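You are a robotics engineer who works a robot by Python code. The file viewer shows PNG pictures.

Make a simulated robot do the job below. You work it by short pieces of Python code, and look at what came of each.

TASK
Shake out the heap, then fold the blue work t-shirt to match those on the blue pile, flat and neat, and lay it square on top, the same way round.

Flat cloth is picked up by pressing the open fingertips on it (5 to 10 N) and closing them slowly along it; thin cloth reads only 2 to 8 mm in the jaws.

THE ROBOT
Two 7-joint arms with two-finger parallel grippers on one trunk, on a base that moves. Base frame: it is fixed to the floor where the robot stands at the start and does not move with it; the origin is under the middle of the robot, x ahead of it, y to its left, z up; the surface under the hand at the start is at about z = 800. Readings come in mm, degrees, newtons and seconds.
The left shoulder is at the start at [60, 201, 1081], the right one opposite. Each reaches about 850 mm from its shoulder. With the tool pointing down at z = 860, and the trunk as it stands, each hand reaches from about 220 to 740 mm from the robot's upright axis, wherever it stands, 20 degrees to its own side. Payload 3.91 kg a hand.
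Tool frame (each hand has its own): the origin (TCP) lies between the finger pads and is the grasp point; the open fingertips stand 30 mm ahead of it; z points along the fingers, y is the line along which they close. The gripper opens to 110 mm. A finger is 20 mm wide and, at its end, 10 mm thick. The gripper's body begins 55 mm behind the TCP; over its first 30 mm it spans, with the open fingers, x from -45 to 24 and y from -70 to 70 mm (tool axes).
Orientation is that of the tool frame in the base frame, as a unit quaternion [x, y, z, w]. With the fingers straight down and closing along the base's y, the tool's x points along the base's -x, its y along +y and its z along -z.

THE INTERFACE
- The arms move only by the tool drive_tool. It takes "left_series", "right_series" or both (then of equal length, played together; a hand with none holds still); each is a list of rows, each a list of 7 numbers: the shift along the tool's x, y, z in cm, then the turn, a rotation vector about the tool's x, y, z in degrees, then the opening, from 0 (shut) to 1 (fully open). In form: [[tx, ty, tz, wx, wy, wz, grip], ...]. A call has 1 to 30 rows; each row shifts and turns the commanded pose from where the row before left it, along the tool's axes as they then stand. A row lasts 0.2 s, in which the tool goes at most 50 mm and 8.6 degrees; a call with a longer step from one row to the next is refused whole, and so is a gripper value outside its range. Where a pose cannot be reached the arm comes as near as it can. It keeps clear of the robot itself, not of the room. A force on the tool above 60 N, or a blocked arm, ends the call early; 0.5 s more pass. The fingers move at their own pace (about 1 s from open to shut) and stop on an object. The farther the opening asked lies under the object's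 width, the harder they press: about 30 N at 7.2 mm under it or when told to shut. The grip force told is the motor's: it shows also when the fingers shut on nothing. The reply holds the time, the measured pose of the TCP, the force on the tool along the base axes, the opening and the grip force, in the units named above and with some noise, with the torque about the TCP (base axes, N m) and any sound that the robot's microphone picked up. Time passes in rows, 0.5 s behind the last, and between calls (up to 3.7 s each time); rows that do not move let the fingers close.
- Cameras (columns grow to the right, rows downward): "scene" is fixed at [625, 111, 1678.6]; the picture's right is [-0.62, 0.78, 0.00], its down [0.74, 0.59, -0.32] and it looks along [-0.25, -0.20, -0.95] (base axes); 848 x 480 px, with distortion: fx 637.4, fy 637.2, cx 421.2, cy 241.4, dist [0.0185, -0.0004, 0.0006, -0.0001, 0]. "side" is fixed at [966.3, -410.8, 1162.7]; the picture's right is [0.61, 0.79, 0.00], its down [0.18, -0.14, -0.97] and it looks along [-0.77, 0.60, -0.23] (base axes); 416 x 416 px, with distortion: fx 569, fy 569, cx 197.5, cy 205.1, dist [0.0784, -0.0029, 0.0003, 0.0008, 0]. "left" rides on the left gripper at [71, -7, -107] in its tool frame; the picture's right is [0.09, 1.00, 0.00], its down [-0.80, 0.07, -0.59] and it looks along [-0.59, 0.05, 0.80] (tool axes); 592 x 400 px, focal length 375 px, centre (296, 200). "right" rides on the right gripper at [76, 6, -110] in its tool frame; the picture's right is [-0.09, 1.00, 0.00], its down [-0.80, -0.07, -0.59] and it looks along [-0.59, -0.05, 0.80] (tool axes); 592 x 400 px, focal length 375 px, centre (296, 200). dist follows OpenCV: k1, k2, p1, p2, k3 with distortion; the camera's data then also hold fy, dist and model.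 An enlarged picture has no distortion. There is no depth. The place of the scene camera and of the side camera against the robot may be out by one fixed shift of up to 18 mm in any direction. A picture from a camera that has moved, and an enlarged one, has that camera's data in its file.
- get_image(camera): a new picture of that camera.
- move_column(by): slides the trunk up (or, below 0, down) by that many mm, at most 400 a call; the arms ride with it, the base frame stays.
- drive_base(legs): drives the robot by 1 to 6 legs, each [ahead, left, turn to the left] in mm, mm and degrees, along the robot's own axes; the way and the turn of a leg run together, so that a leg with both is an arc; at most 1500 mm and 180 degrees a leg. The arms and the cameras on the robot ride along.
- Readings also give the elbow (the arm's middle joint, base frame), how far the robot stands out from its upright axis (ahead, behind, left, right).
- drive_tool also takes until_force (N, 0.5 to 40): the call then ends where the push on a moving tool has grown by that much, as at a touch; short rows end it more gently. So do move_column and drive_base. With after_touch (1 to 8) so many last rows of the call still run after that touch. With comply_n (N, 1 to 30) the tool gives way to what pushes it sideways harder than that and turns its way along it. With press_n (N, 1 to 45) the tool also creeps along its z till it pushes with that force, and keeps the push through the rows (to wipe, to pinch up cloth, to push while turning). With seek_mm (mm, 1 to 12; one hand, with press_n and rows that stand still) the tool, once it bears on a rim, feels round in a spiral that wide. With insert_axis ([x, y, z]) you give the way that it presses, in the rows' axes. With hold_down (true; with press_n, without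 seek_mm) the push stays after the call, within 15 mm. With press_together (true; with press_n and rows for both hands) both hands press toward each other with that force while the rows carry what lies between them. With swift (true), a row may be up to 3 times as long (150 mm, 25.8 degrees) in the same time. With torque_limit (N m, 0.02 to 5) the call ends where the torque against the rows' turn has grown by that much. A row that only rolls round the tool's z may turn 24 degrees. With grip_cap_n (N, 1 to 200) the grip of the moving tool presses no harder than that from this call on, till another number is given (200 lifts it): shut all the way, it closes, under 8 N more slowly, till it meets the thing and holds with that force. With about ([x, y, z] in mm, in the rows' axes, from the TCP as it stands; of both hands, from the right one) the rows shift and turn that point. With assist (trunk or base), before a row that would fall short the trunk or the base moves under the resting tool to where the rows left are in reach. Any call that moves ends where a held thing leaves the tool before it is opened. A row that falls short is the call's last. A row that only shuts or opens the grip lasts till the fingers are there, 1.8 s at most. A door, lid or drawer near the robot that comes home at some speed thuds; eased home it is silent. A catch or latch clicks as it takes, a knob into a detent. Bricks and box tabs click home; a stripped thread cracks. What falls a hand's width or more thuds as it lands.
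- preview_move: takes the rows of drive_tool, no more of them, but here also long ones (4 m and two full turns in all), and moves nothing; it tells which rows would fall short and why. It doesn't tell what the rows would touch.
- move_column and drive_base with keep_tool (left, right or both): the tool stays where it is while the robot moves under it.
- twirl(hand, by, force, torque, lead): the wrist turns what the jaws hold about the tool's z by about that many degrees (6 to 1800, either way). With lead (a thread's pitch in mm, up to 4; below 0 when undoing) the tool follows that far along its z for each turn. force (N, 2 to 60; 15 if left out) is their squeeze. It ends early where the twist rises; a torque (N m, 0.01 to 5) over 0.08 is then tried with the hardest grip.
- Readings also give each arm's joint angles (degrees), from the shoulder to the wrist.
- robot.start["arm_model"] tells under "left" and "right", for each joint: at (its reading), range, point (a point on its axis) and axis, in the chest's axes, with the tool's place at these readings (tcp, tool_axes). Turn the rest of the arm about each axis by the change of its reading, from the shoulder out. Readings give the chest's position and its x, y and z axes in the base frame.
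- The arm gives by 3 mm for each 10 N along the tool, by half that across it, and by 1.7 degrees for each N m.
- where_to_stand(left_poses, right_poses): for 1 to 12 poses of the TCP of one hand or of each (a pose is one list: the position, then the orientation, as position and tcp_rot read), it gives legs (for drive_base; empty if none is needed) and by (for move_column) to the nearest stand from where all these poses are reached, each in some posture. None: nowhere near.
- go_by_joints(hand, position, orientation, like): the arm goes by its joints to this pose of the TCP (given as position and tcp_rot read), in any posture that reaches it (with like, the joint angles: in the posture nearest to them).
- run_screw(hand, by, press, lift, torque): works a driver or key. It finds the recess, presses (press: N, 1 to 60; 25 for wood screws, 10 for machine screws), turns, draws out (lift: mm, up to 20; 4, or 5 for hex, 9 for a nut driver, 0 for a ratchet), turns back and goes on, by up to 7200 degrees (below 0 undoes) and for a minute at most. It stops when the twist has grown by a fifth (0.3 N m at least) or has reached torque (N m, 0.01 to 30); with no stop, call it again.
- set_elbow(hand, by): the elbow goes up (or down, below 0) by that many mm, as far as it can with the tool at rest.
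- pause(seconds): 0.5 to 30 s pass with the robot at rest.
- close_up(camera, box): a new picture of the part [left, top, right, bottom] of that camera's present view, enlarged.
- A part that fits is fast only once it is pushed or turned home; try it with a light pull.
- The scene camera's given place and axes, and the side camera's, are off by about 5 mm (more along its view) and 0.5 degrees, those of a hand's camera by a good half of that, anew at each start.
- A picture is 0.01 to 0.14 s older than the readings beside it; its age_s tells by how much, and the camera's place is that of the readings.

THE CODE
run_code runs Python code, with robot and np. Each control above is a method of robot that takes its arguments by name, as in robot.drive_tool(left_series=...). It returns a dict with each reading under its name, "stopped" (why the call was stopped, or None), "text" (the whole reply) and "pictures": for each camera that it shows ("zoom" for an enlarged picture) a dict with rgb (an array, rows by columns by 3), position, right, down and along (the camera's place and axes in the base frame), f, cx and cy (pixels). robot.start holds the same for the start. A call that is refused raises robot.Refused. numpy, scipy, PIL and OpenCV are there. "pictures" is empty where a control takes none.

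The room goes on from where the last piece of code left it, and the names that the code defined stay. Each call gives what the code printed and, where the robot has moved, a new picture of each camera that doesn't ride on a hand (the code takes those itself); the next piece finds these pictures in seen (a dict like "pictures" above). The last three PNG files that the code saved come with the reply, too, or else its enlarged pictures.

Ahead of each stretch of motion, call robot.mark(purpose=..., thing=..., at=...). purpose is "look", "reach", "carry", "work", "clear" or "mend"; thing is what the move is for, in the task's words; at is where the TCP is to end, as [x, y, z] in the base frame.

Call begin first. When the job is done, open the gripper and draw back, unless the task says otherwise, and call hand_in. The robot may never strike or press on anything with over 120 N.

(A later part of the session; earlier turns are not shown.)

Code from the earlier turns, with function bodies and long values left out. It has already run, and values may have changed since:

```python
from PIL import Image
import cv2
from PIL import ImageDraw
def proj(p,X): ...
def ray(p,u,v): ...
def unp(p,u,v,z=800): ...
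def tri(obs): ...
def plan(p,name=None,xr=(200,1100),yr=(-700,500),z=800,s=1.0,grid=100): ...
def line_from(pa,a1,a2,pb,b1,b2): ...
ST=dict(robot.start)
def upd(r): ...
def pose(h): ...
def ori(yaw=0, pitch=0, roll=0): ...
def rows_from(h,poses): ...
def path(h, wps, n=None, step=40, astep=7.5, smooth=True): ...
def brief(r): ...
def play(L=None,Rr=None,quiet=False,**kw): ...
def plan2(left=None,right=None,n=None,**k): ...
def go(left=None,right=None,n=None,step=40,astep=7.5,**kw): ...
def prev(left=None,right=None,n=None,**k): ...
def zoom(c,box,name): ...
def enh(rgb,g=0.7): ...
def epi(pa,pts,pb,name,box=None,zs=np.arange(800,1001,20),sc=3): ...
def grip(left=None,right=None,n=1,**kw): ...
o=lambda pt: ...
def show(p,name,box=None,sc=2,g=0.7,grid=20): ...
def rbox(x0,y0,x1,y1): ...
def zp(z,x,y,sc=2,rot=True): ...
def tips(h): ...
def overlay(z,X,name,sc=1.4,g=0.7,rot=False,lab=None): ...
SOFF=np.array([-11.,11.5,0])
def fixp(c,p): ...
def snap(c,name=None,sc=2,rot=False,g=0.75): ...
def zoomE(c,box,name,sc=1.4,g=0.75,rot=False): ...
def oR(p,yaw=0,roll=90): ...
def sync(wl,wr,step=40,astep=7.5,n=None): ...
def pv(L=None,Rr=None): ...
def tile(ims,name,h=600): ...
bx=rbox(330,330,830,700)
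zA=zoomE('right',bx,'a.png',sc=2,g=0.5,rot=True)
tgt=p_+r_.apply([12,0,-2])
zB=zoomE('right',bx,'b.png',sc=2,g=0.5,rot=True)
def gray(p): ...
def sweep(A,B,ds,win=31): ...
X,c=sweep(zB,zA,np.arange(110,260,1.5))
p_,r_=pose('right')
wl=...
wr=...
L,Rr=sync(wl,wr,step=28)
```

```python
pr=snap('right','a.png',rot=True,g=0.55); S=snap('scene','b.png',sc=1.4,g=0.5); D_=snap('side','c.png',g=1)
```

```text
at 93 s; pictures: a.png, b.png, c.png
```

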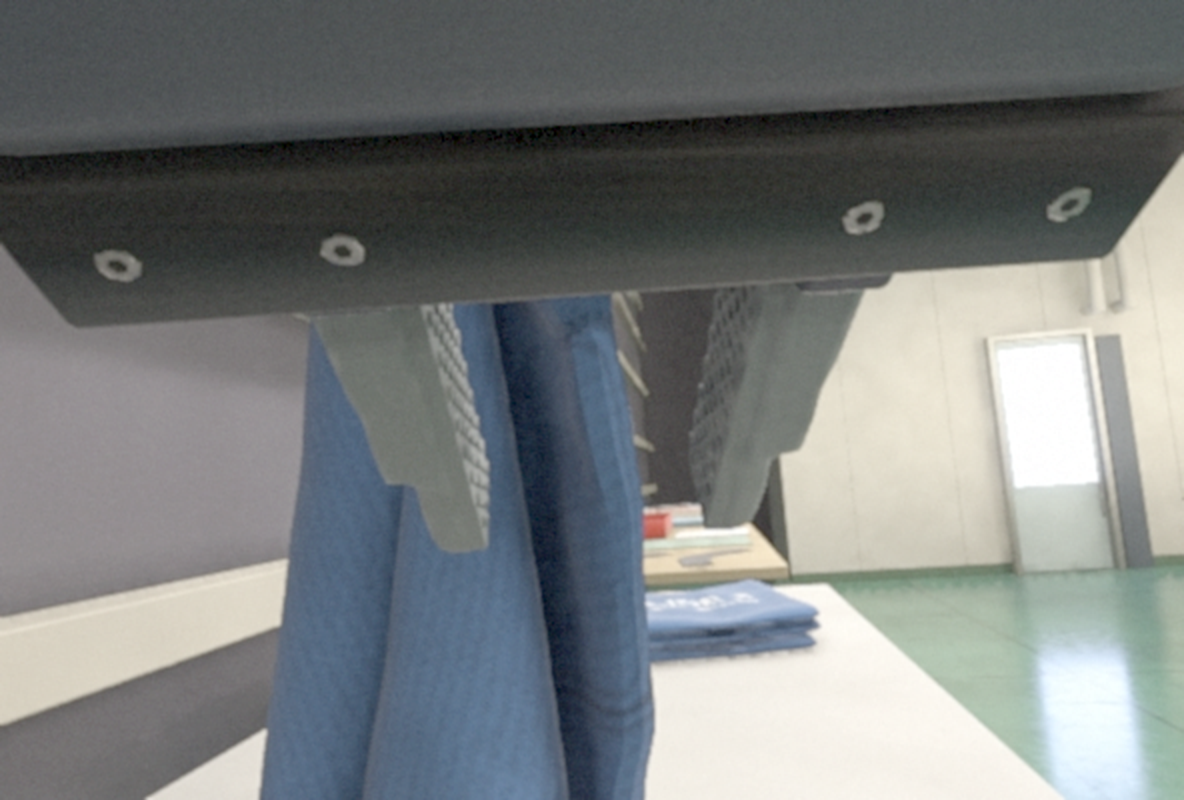

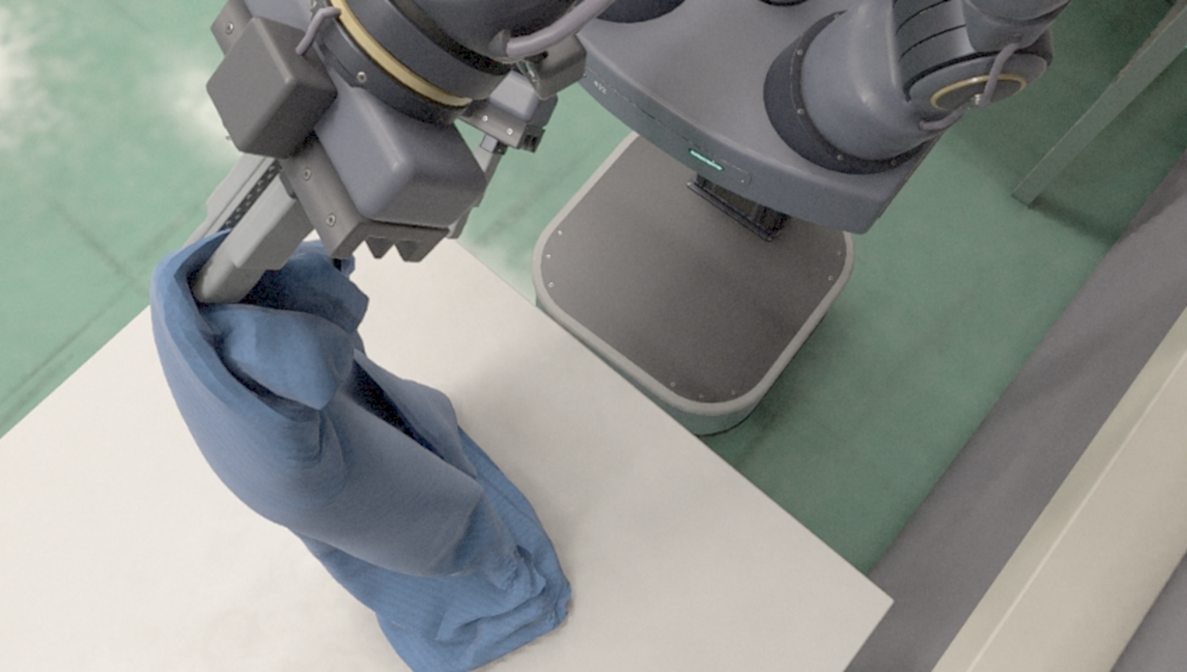

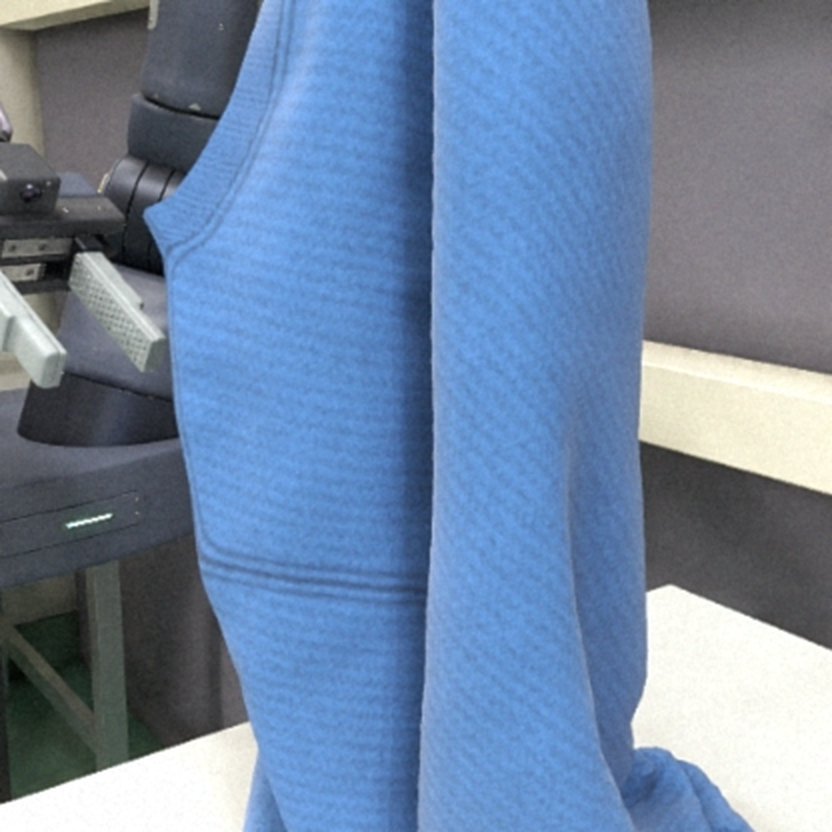

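```python
X,e=tri([zp(pr,643,712),zp(D_,201,572,2,False)]); print('tip',X,e)
zr=zoomE('right',rbox(400,490,860,800),'a.png',sc=2,g=0.5,rot=True)
zs=zoomE('scene',[190,160,400,330],'b.png',g=0.45)
I=Image.open('b.png'); D=ImageDraw.Draw(I)
for q,c in zip([(643,712),(640,620),(555,700),(545,620),(470,660),(375,660)],['red','yellow','lime','magenta','cyan','white']):
    _,u,v=zp(pr,*q); d=ray(pr,u,v); ts=np.arange(180,341,20); Xs=[pr['position']+d*t for t in ts]
    qq=np.array([proj(zs,x) for x in Xs])*1.4; D.line([tuple(a) for a in qq],fill=c)
    for a,x in zip(qq,Xs): D.ellipse([a[0]-2,a[1]-2,a[0]+2,a[1]+2],fill=c); D.text((a[0]+3,a[1]+3),'%d'%x[0],fill=c)
    print(c,[np.round(x).tolist() for x in Xs[1:7:2]])
I.save('b.png')
```

```text
tip [ 533.57700894 -181.28572442  977.54058286] [array([-6.9, -5.4]), array([ 4.4, -4.2])]
red [[478.0, -180.0, 997.0], [517.0, -178.0, 986.0], [555.0, -176.0, 975.0]]
yellow [[484.0, -180.0, 1019.0], [523.0, -179.0, 1011.0], [562.0, -177.0, 1004.0]]
lime [[477.0, -158.0, 1001.0], [516.0, -152.0, 991.0], [554.0, -146.0, 980.0]]
magenta [[481.0, -156.0, 1020.0], [520.0, -150.0, 1013.0], [559.0, -143.0, 1006.0]]
cyan [[476.0, -138.0, 1012.0], [514.0, -128.0, 1004.0], [551.0, -117.0, 995.0]]
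white [[469.0, -116.0, 1015.0], [506.0, -102.0, 1007.0], [542.0, -87.0, 999.0]]
at 93 s; pictures: a.png, b.png
```

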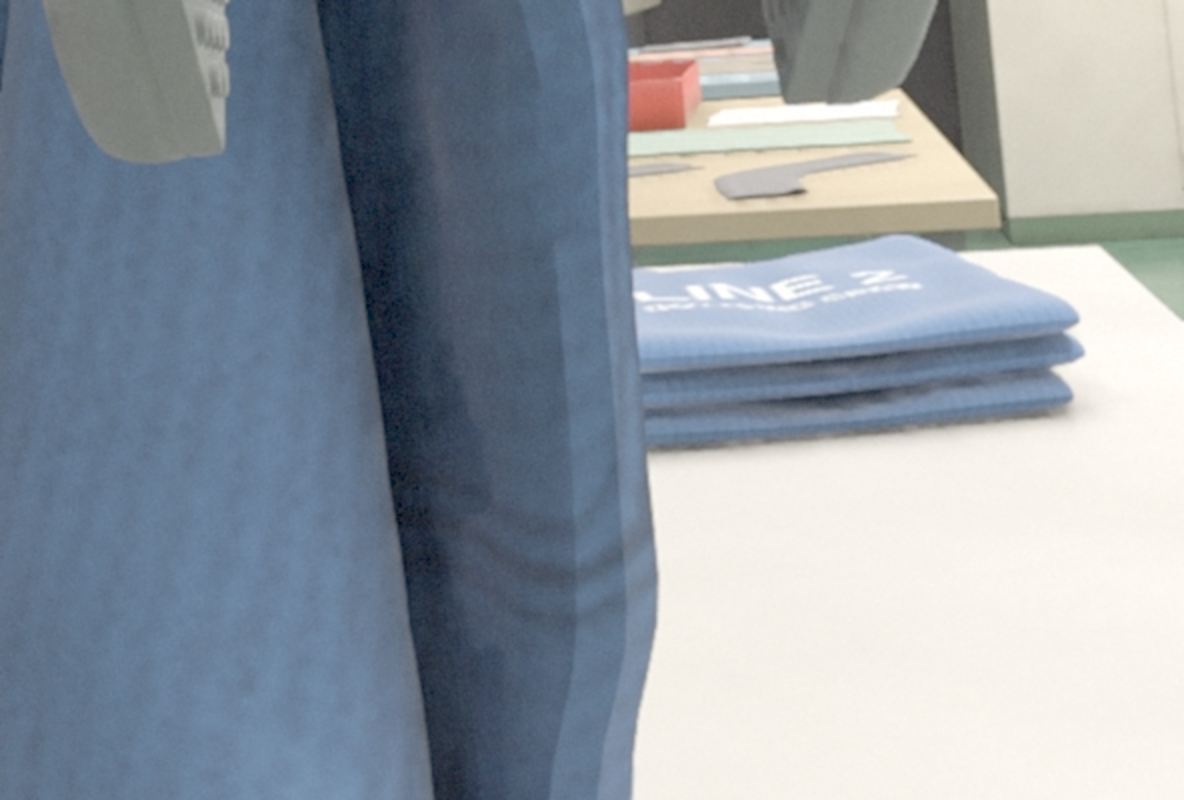

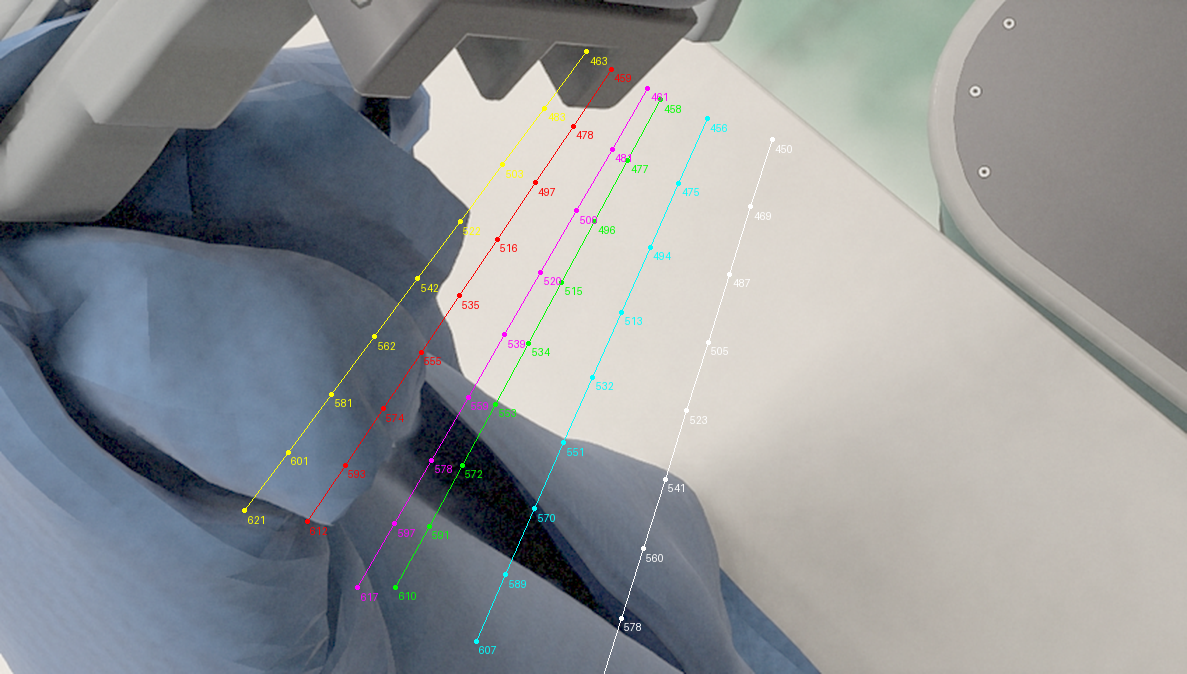

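```python
g=oR(62,2,0); tg=np.array([531,-180,1017.])
w=[(tg-g.apply([0,0,1])*45,g,0.3),(tg,g,0.28)]
prev(right=w)
robot.mark(purpose='reach',thing='blue work t-shirt (left shoulder)',at=tg.tolist())
go(right=w,step=22)
pr=snap('right','a.png',rot=True,g=0.55)
zd=zoomE('side',[30,150,230,350],'c.png',sc=2,g=1)
```

```text
every row is in reach
t 95.7 stop=None
 left p=[ 576.1  -89.5 1334.9] z=[ 0.73 -0.29 -0.62] y=[0.37 0.93 0.  ] F=[0.2, -0.1, -1.2] gap=4.5 j=[-45, 22, -21, 68, -13, 48, 3] el=[143.0, 95.0, 1407.1]
 right p=[ 531.1 -179.8 1016.4] z=[ 0.88  0.03 -0.47] y=[-0.03  1.    0.  ] F=[-0.4, 0.5, -0.1] gap=30.5 j=[123, -45, 142, 119, -145, 31, 167] el=[184.0, -228.0, 1375.0]
at 96 s; pictures: scene, side, a.png, c.png
```

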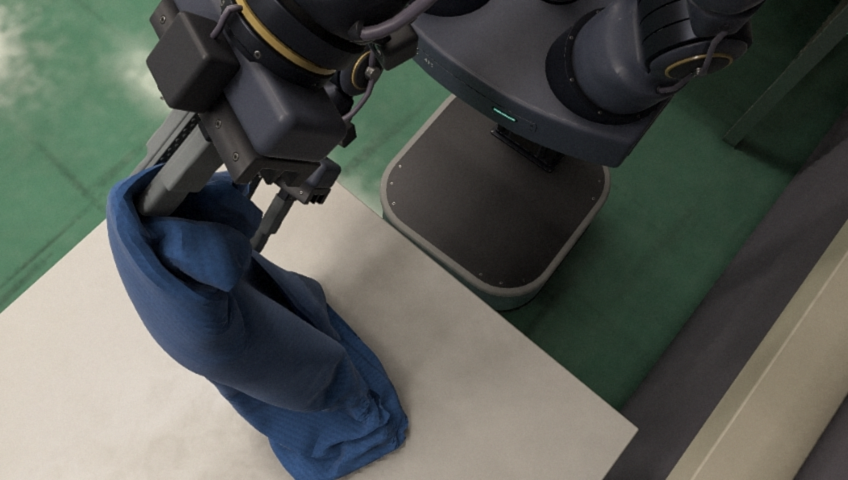

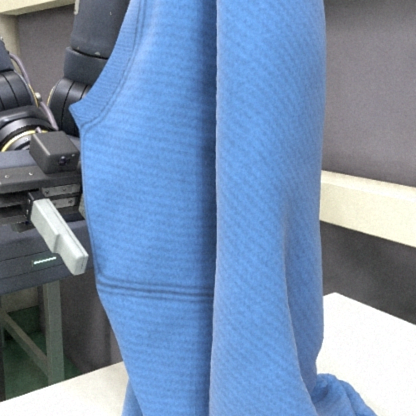

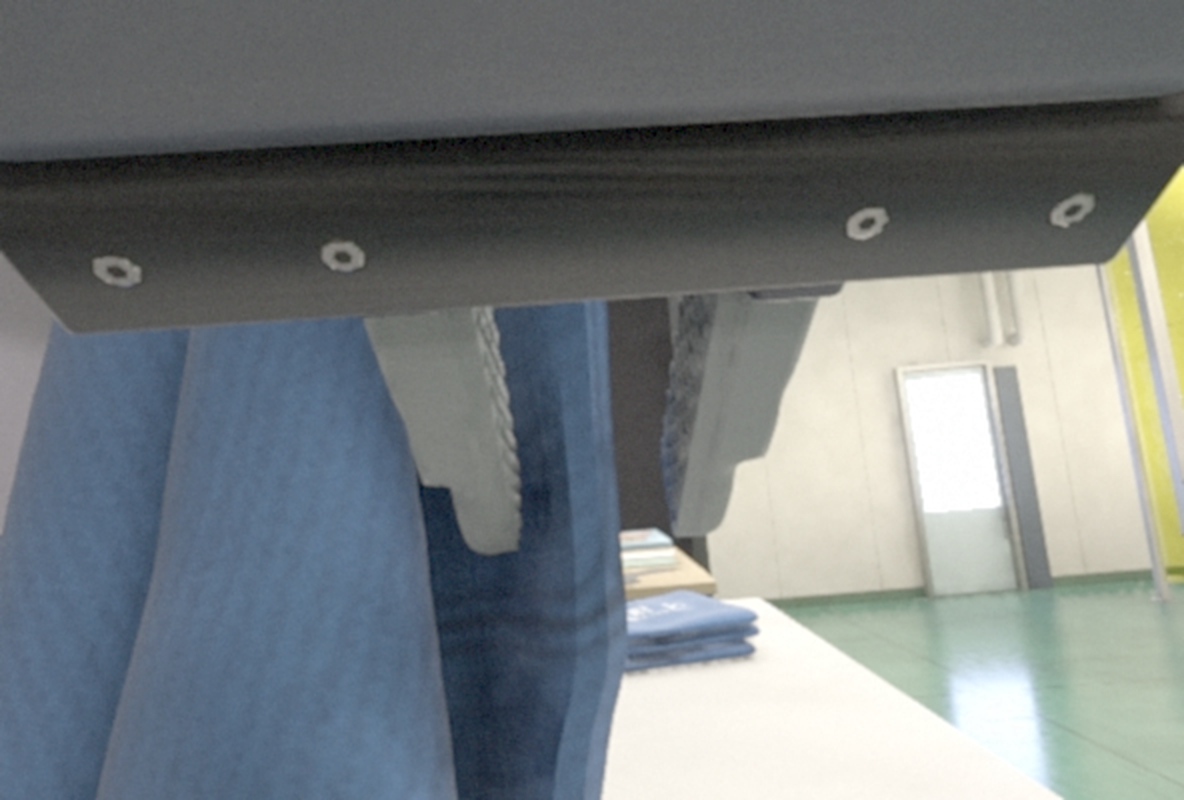

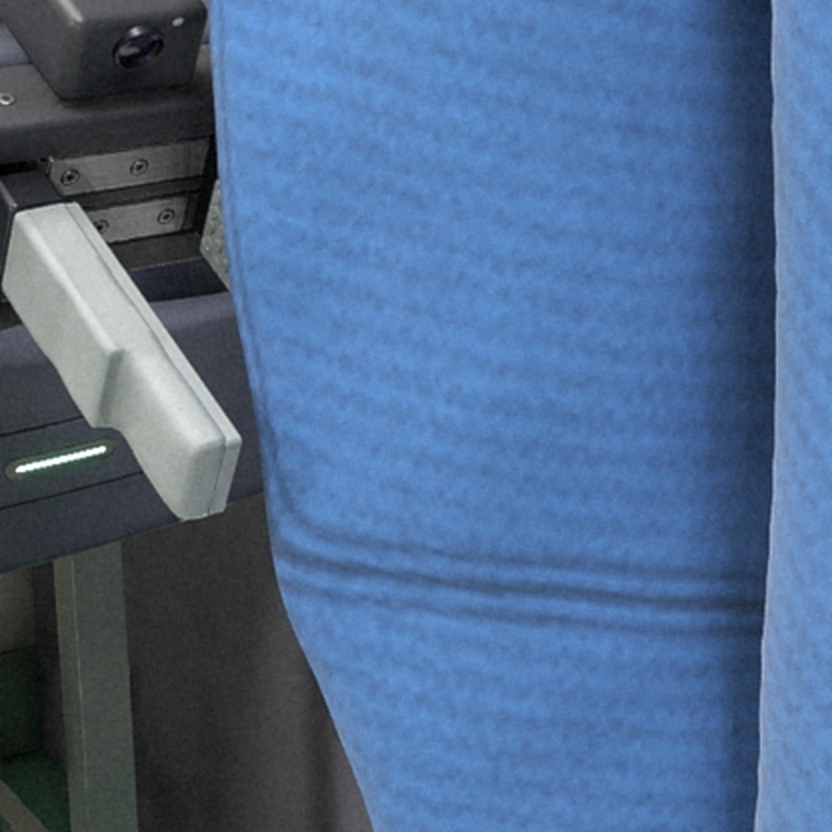

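```python
pr=snap('right'); zd=zoomE('side',[30,150,230,350],None)
p_,r_=pose('right'); gp=ST['right_finger_gap']/2
c=p_+r_.apply([0,-gp,30]); print(c,proj(zd,c)*2)
obs=np.array([232,476])/2
d=(c-zd['position'])@zd['along']; e=(proj(zd,c)-obs)/zd['f']*d; print('offset right/down',e)
DOFF=e[0]*zd['right']+e[1]*zd['down']; print(DOFF)
zd2=dict(zd); zd2['position']=zd['position']+DOFF
for a,b in [((598,640),(276,565)),((590,500),(262,450))]:
    X,e=tri([zp(pr,*a),zp(zd2,*b,2,False)]); print(np.round(X),np.round(r_.inv().apply(X-p_)),e)
```

```text
[ 558.12059139 -194.09428867 1002.32436671] [307.40565339 481.41545496]
offset right/down [15.22791606  1.09363277]
[ 9.51929134 11.88759635 -1.06399532]
[ 546. -179.  976.] [29.  0. 32.] [array([-0.2, -0.1]), array([ 0.2, -0.2])]
[ 545. -180. 1002.] [ 6. -1. 19.] [array([-1.7, -1.9]), array([ 1.2, -2.2])]
at 96 s; pictures: 140_zoom.png
```

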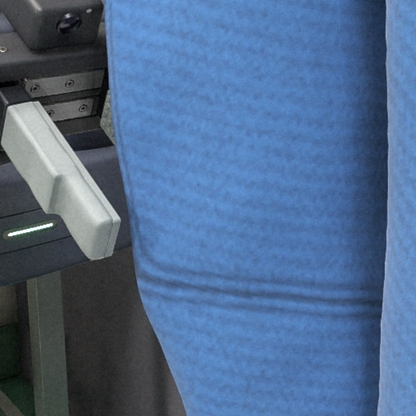

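```python
def fixp(c,p):
    if c in('scene','side') and not p.get('fixed'):
        p=dict(p); p['position']=p['position']+(SOFF if c=='scene' else DOFF); p['fixed']=True
    return p
go(right=[([544,-180,1016],g,0.26)],quiet=True); grip(right=0)
pl0=pose('left')[0]; pr0=pose('right')[0]; d0=pr0-pl0; print(d0,np.linalg.norm(d0))
a0=np.arctan2(-d0[1],-d0[2]); r0=np.hypot(d0[1],d0[2])
wl=[];wr=[]
for k in range(1,7):
    s=k/6; a=a0+(np.pi/2-a0)*s; rr=r0+(322-r0)*min(1,s*2)
    L=pl0+(np.array([515,35,1490])-pl0)*s
    Rr=L+np.array([d0[0]*(1-s)-35*np.sin(np.pi*s),-rr*np.sin(a),-rr*np.cos(a)])
    wl.append((L,ori(-22*(1-s),52-4*s),0)); wr.append((Rr,oR(62-9*s,2*(1-s),90*min(1,s*1.15)),0))
L,Rr=sync(wl,wr,step=32); pv(L,Rr)
robot.mark(purpose='work',thing='blue work t-shirt (spread by the shoulders)',at=[515,-287,1490])
L,Rr=sync(wl[:2],wr[:2],step=32); play(L,Rr)
pr=snap('right','a.png',rot=True,g=0.6)
```

```text
t 98.8 stop=None
 left p=[ 576.1  -89.7 1334.9] z=[ 0.73 -0.29 -0.62] y=[0.37 0.93 0.  ] F=[0.0, -0.1, -1.0] gap=4.5 j=[-45, 22, -21, 68, -13, 48, 3] el=[143.0, 95.0, 1407.1]
 right p=[ 543.9 -179.6 1016.8] z=[ 0.88  0.03 -0.47] y=[-0.03  1.   -0.  ] F=[-0.3, 0.2, 0.0] gap=2.5 j=[124, -46, 142, 117, -145, 29, 167] el=[190.0, -226.0, 1372.0]
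[ -32.2  -89.9 -318.1] 332.12416352924413
every row is in reach
t 100.9 stop=None
 left p=[ 555.7  -47.7 1386.9] z=[ 0.75 -0.19 -0.63] y=[0.25 0.97 0.  ] F=[0.3, -0.2, -1.3] gap=4.5 j=[-48, 19, -24, 61, -18, 60, 8] el=[128.0, 102.0, 1410.0]
 right p=[ 503.8 -259.9 1139.4] z=[ 0.86  0.02 -0.52] y=[-0.31  0.82 -0.48] F=[-0.3, 0.2, -0.6] gap=2.5 j=[93, -30, 101, 120, -131, 2, 109] el=[64.0, -277.0, 1415.0]
at 102 s; pictures: scene, side, a.png
```

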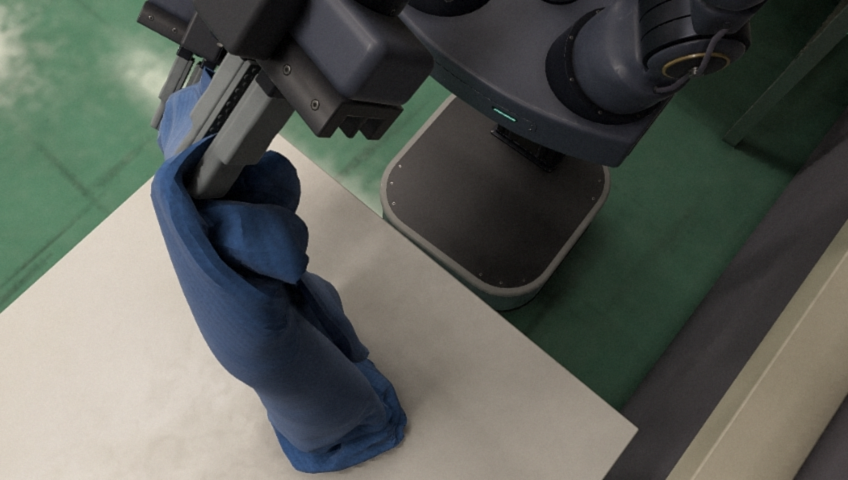

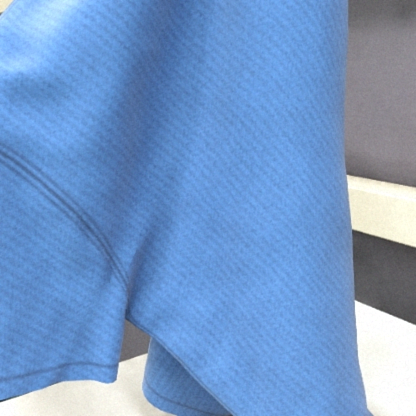

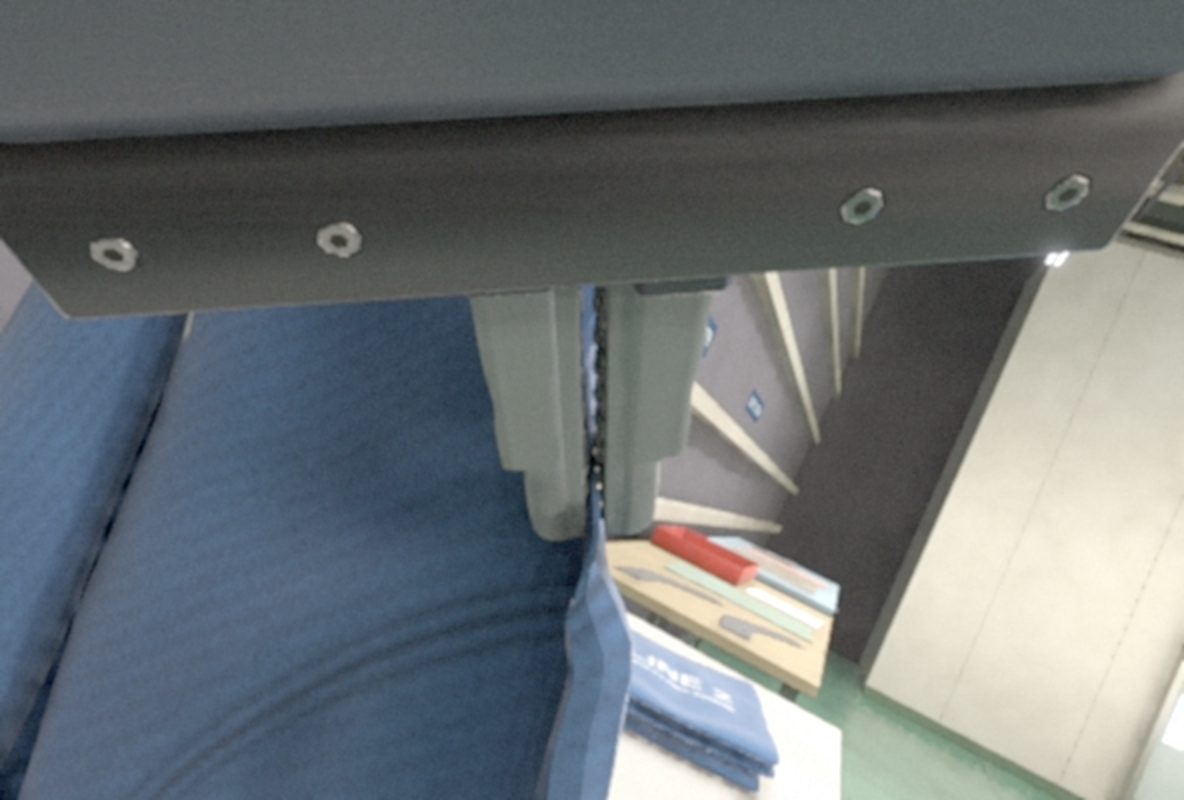

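```python
L,Rr=sync(wl[2:],wr[2:],step=32); pv(L,Rr); play(L,Rr)
```

```text
every row is in reach
t 105.8 stop=None
 left p=[ 514.7   34.8 1490.3] z=[ 0.74  0.   -0.67] y=[0. 1. 0.] F=[0.3, -0.3, -1.0] gap=4.5 j=[-47, 23, -28, 31, -21, 88, 9] el=[146.0, 84.0, 1407.0]
 right p=[ 514.2 -284.8 1490.8] z=[ 0.8  0.  -0.6] y=[-0.6  -0.01 -0.8 ] F=[-0.4, 0.7, -1.4] gap=2.5 j=[111, -40, 71, 40, -137, -83, 80] el=[133.0, -234.0, 1395.0]
at 106 s; pictures: scene, side
```

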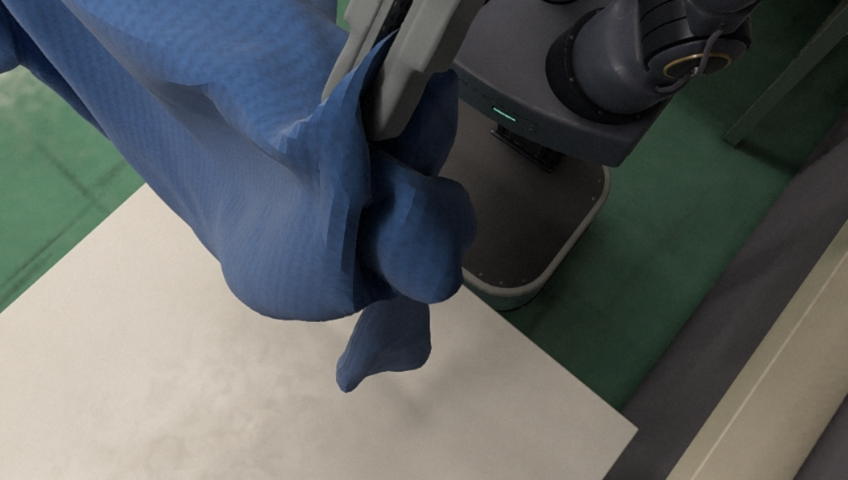

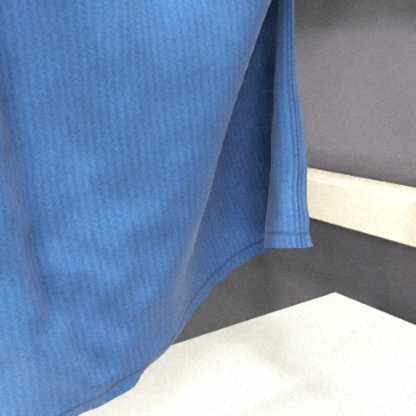

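```python
S=snap('scene','a.png',sc=1.4,g=0.55); D_=snap('side','b.png',g=1); pr=snap('right'); pl=snap('left')
tile([enh(pl['rgb'],0.6)[::-1,::-1],np.rot90(enh(pr['rgb'],0.6),-1)],'c.png')
```

```text
at 110 s; pictures: a.png, b.png, c.png
```

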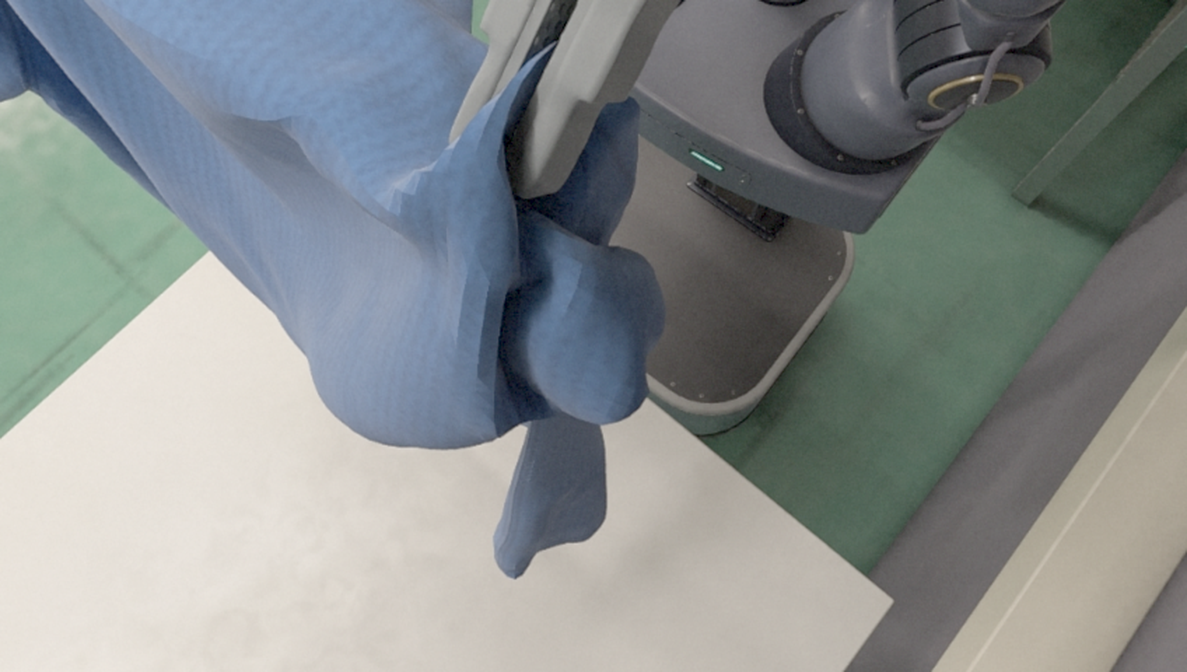

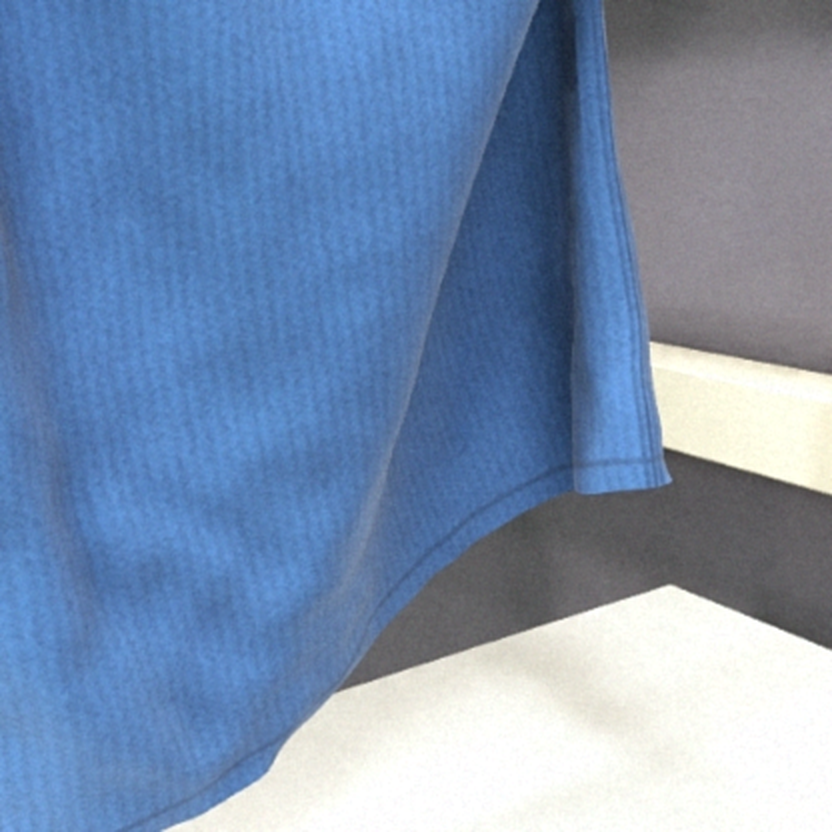

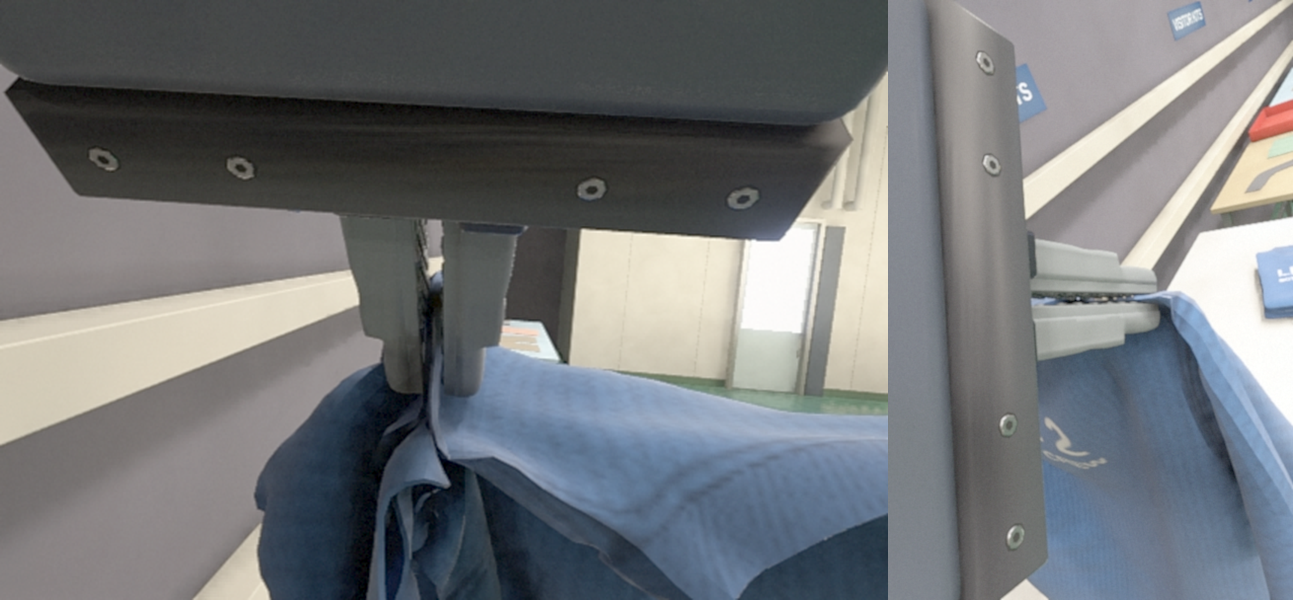

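```python
print(tri([zp(D_,670,482,2,False),zp(S,515,577,1.4,False)]))
for q in [(270,770),(120,830),(430,580)]:
    _,u,v=zp(D_,*q,2,False); d=ray(D_,u,v); print(q,[np.round(D_['position']+d*(x-D_['position'][0])/d[0]) for x in(600,550,500)])
z=zoomE('left',rbox(300,440,840,800),'a.png',sc=2,g=0.45,rot=True)
z=zoomE('scene',[200,40,520,420],'b.png',g=0.45)
```

```text
(array([615.1150813 ,  52.07300626, 991.5324803 ]), [array([-4.5, -0.6]), array([-0.2,  4.5])])
(270, 770) [array([ 600., -175.,  903.]), array([ 550., -145.,  869.]), array([ 500., -115.,  835.])]
(120, 830) [array([ 600., -242.,  903.]), array([ 550., -221.,  869.]), array([ 500., -200.,  834.])]
(430, 580) [array([600., -88., 967.]), array([550., -47., 941.]), array([500.,  -5., 915.])]
at 110 s; pictures: a.png, b.png
```

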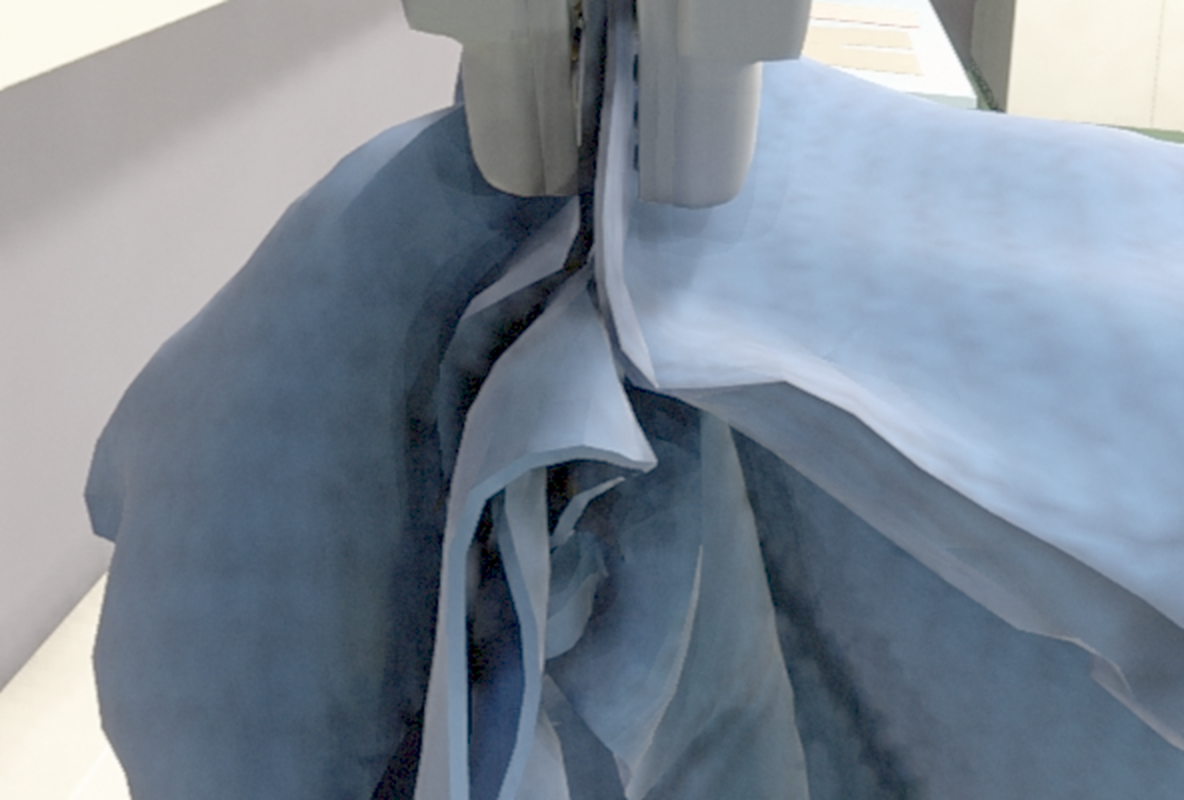

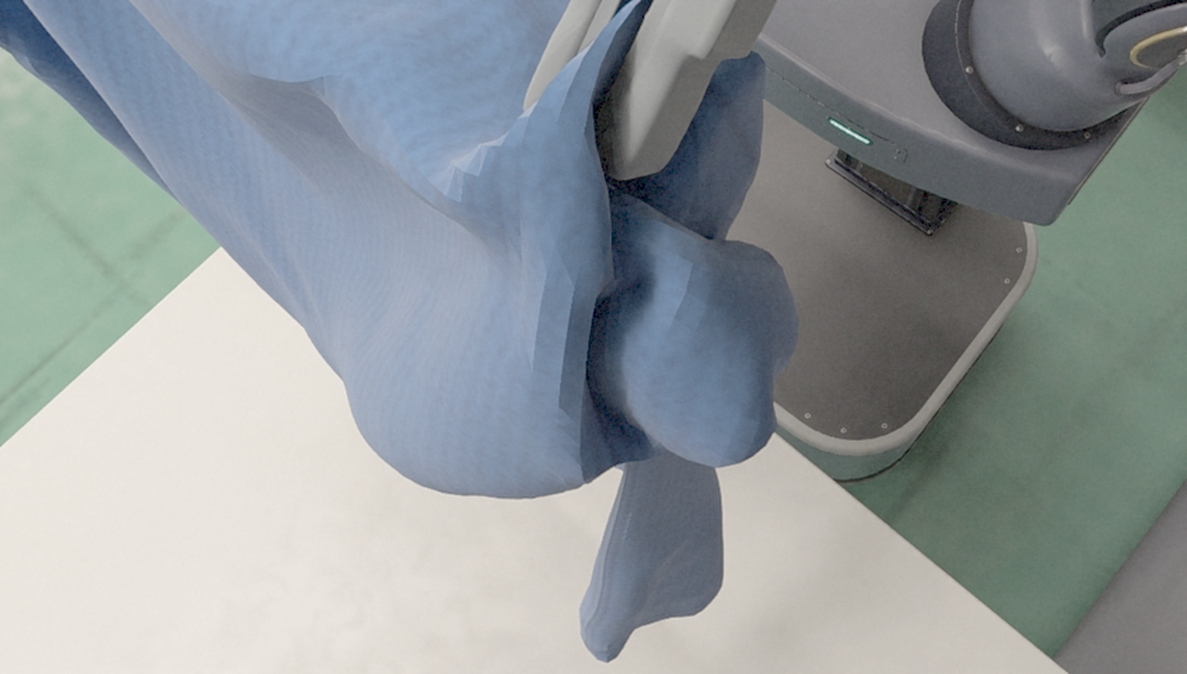

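```python
wr=[([545,-290,1440],oR(53),0),([560,-280,1395],oR(53),0),([568,-215,1378],oR(53,5),0),([570,-155,1370],oR(53,10),0)]
wl=[([535,15,1355],ori(-8,50),0),([535,-20,1220],ori(-18,53),0),([530,-25,1130],ori(-28,56),0),([525,-35,1085],ori(-35,58),0)]
for a,b in zip(wl,wr): print(np.linalg.norm(np.subtract(a[0],b[0])).round())
L,Rr=sync(wl,wr,step=32); pv(L,Rr)
robot.mark(purpose='mend',thing='blue work t-shirt (free the caught cuff)',at=[525,-35,1085])
play(L,Rr,quiet=True)
grip(left=0.5)
go(left=[([455,25,1105],ori(-40,60),0.45)],step=30)
```

```text
317.0
314.0
315.0
312.0
every row is in reach
t 114.7 stop=None
 left p=[ 525.9  -36.7 1084. ] z=[ 0.7  -0.49 -0.52] y=[ 0.57  0.82 -0.01] F=[0.1, 0.1, 0.1] gap=55.4 j=[21, 21, 34, 116, 1, -2, -38] el=[171.0, 218.0, 1363.0]
 right p=[ 571.3 -154.5 1369.7] z=[ 0.79  0.14 -0.6 ] y=[-0.59 -0.1  -0.8 ] F=[-0.4, 0.2, -1.8] gap=2.5 j=[105, -52, 81, 60, -130, -62, 75] el=[124.0, -161.0, 1364.0]
t 116.6 stop=None
 left p=[ 454.5   25.2 1105.2] z=[ 0.66 -0.55 -0.51] y=[0.64 0.77 0.  ] F=[0.2, 0.2, 0.2] gap=54.3 j=[80, 21, 88, 125, 3, 9, -52] el=[75.9, 288.0, 1338.0]
 right p=[ 571.2 -154.1 1369.6] z=[ 0.79  0.14 -0.6 ] y=[-0.59 -0.1  -0.8 ] F=[-0.2, 0.2, -1.8] gap=2.5 j=[105, -52, 81, 60, -130, -63, 75] el=[124.0, -161.0, 1363.0]
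at 117 s; pictures: scene, side
```

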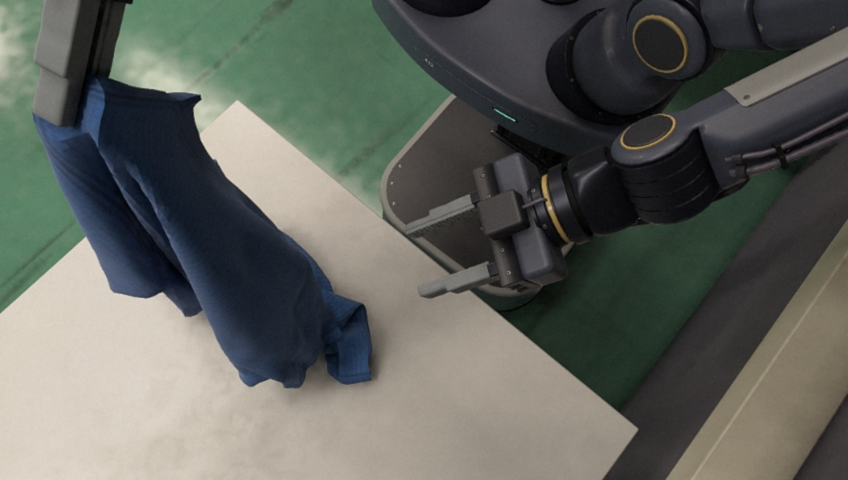

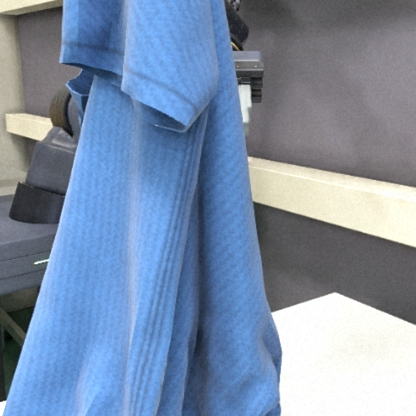

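```python
pl=snap('left','a.png',rot=True,g=0.55); S=snap('scene','b.png',sc=1.4,g=0.5); D_=snap('side','c.png',g=1)
```

```text
at 118 s; pictures: a.png, b.png, c.png
```

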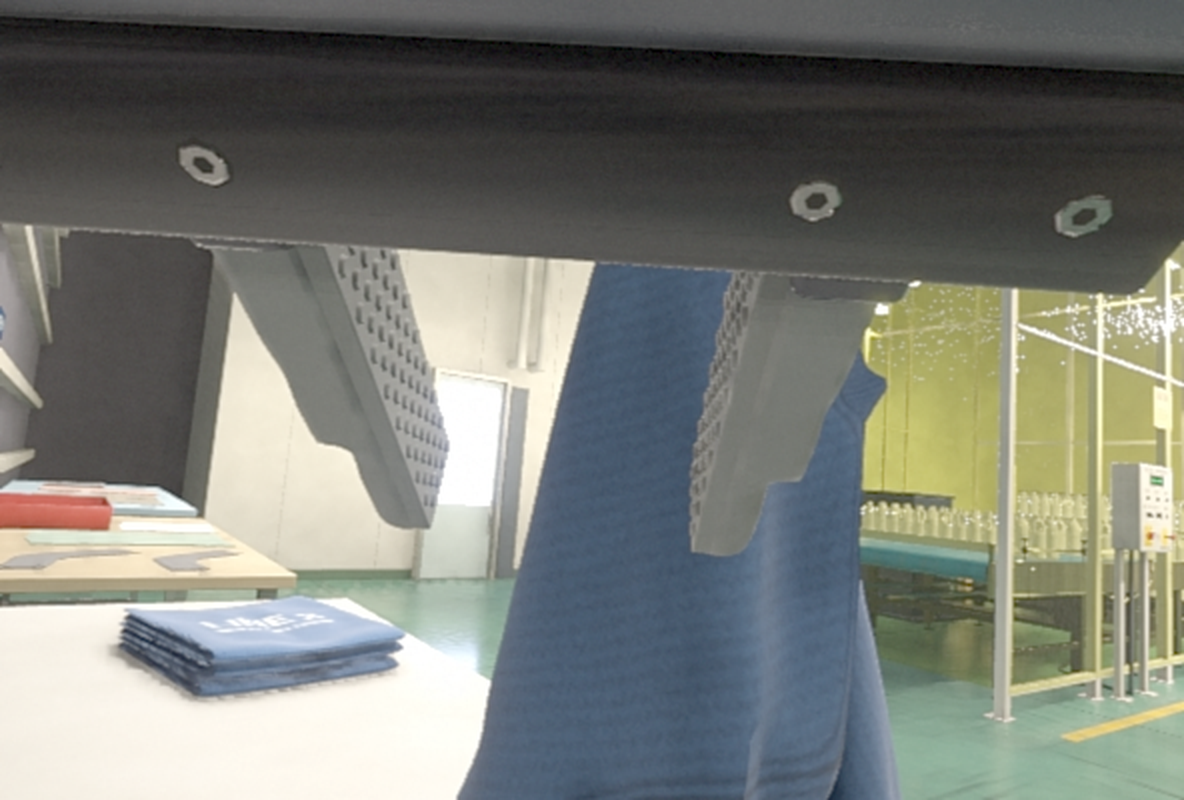

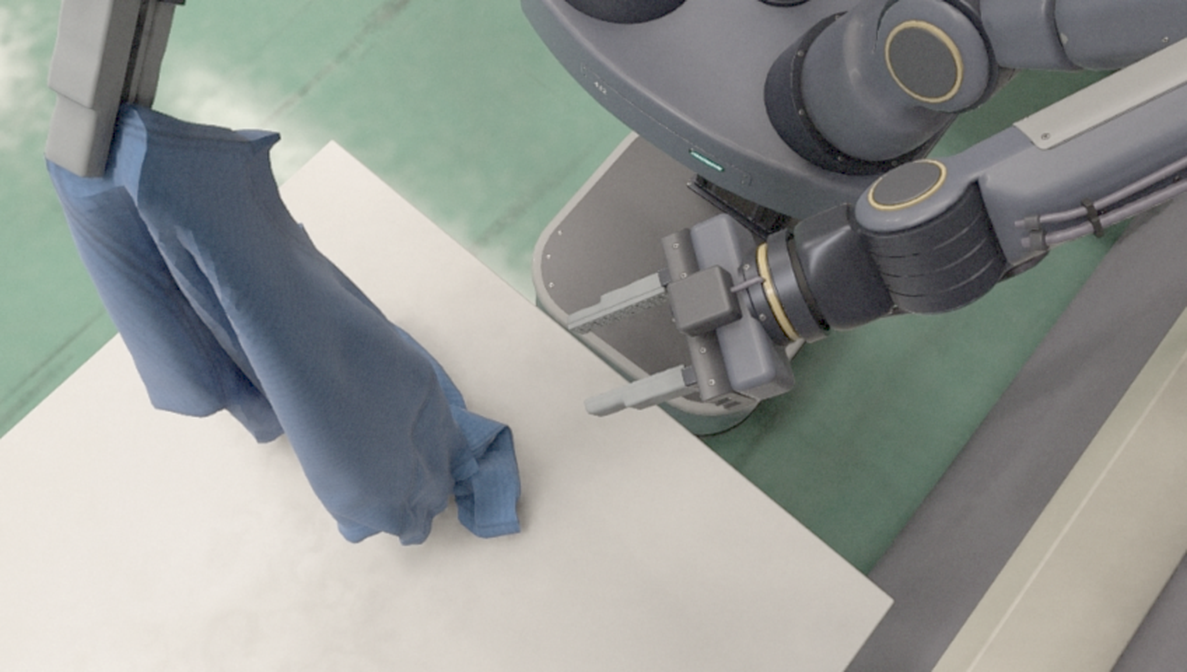

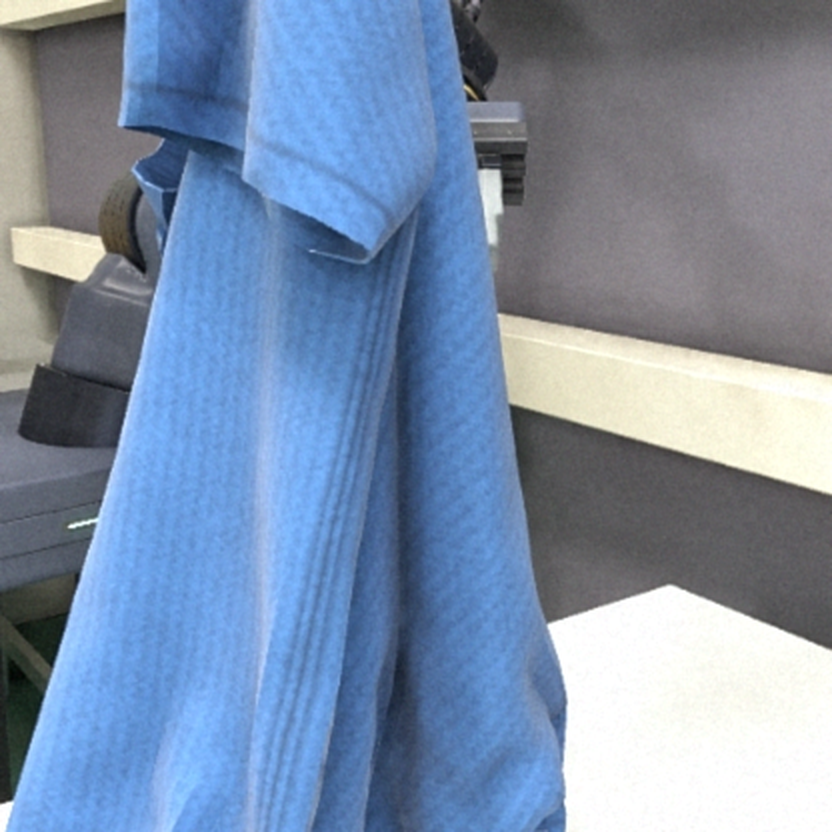

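```python
print(ST['stands out'])
zl=zoomE('left',rbox(620,500,1060,800),'a.png',sc=2,g=0.5,rot=True)
zs=zoomE('scene',[170,130,400,330],'b.png',g=0.45)
I=Image.open('b.png'); D=ImageDraw.Draw(I)
for q,c in zip([(884,385),(858,560),(848,700),(838,775),(878,680),(897,790)],['red','yellow','lime','magenta','cyan','white']):
    _,u,v=zp(pl,*q); d=ray(pl,u,v); ts=np.arange(200,401,20); Xs=[pl['position']+d*t for t in ts]
    qq=np.array([proj(zs,x) for x in Xs])*1.4; D.line([tuple(a) for a in qq],fill=c)
    for a,t in zip(qq,ts): D.ellipse([a[0]-2,a[1]-2,a[0]+2,a[1]+2],fill=c); D.text((a[0]+3,a[1]+3),'%d'%t,fill=c)
    print(c,np.round(pl['position']+d*280),np.round(d,3))
I.save('b.png')
print(tri([zp(pl,884,385),zp(D_,132,168,2,False)]))
```

```text
[610.0, 290.0, 500.0, 290.0]
red [ 496. -135. 1135.] [ 0.514 -0.846  0.143]
yellow [ 502. -134. 1075.] [ 0.537 -0.84  -0.074]
lime [ 499. -127. 1029.] [ 0.528 -0.816 -0.236]
magenta [ 498. -120. 1007.] [ 0.522 -0.793 -0.314]
cyan [ 493. -133. 1037.] [ 0.504 -0.838 -0.209]
white [ 483. -129. 1007.] [ 0.468 -0.825 -0.317]
(array([ 530.0077488 , -191.11506883, 1147.43586592]), [array([0.5, 2.9]), array([-0.5,  3.1])])
at 118 s; pictures: a.png, b.png
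```

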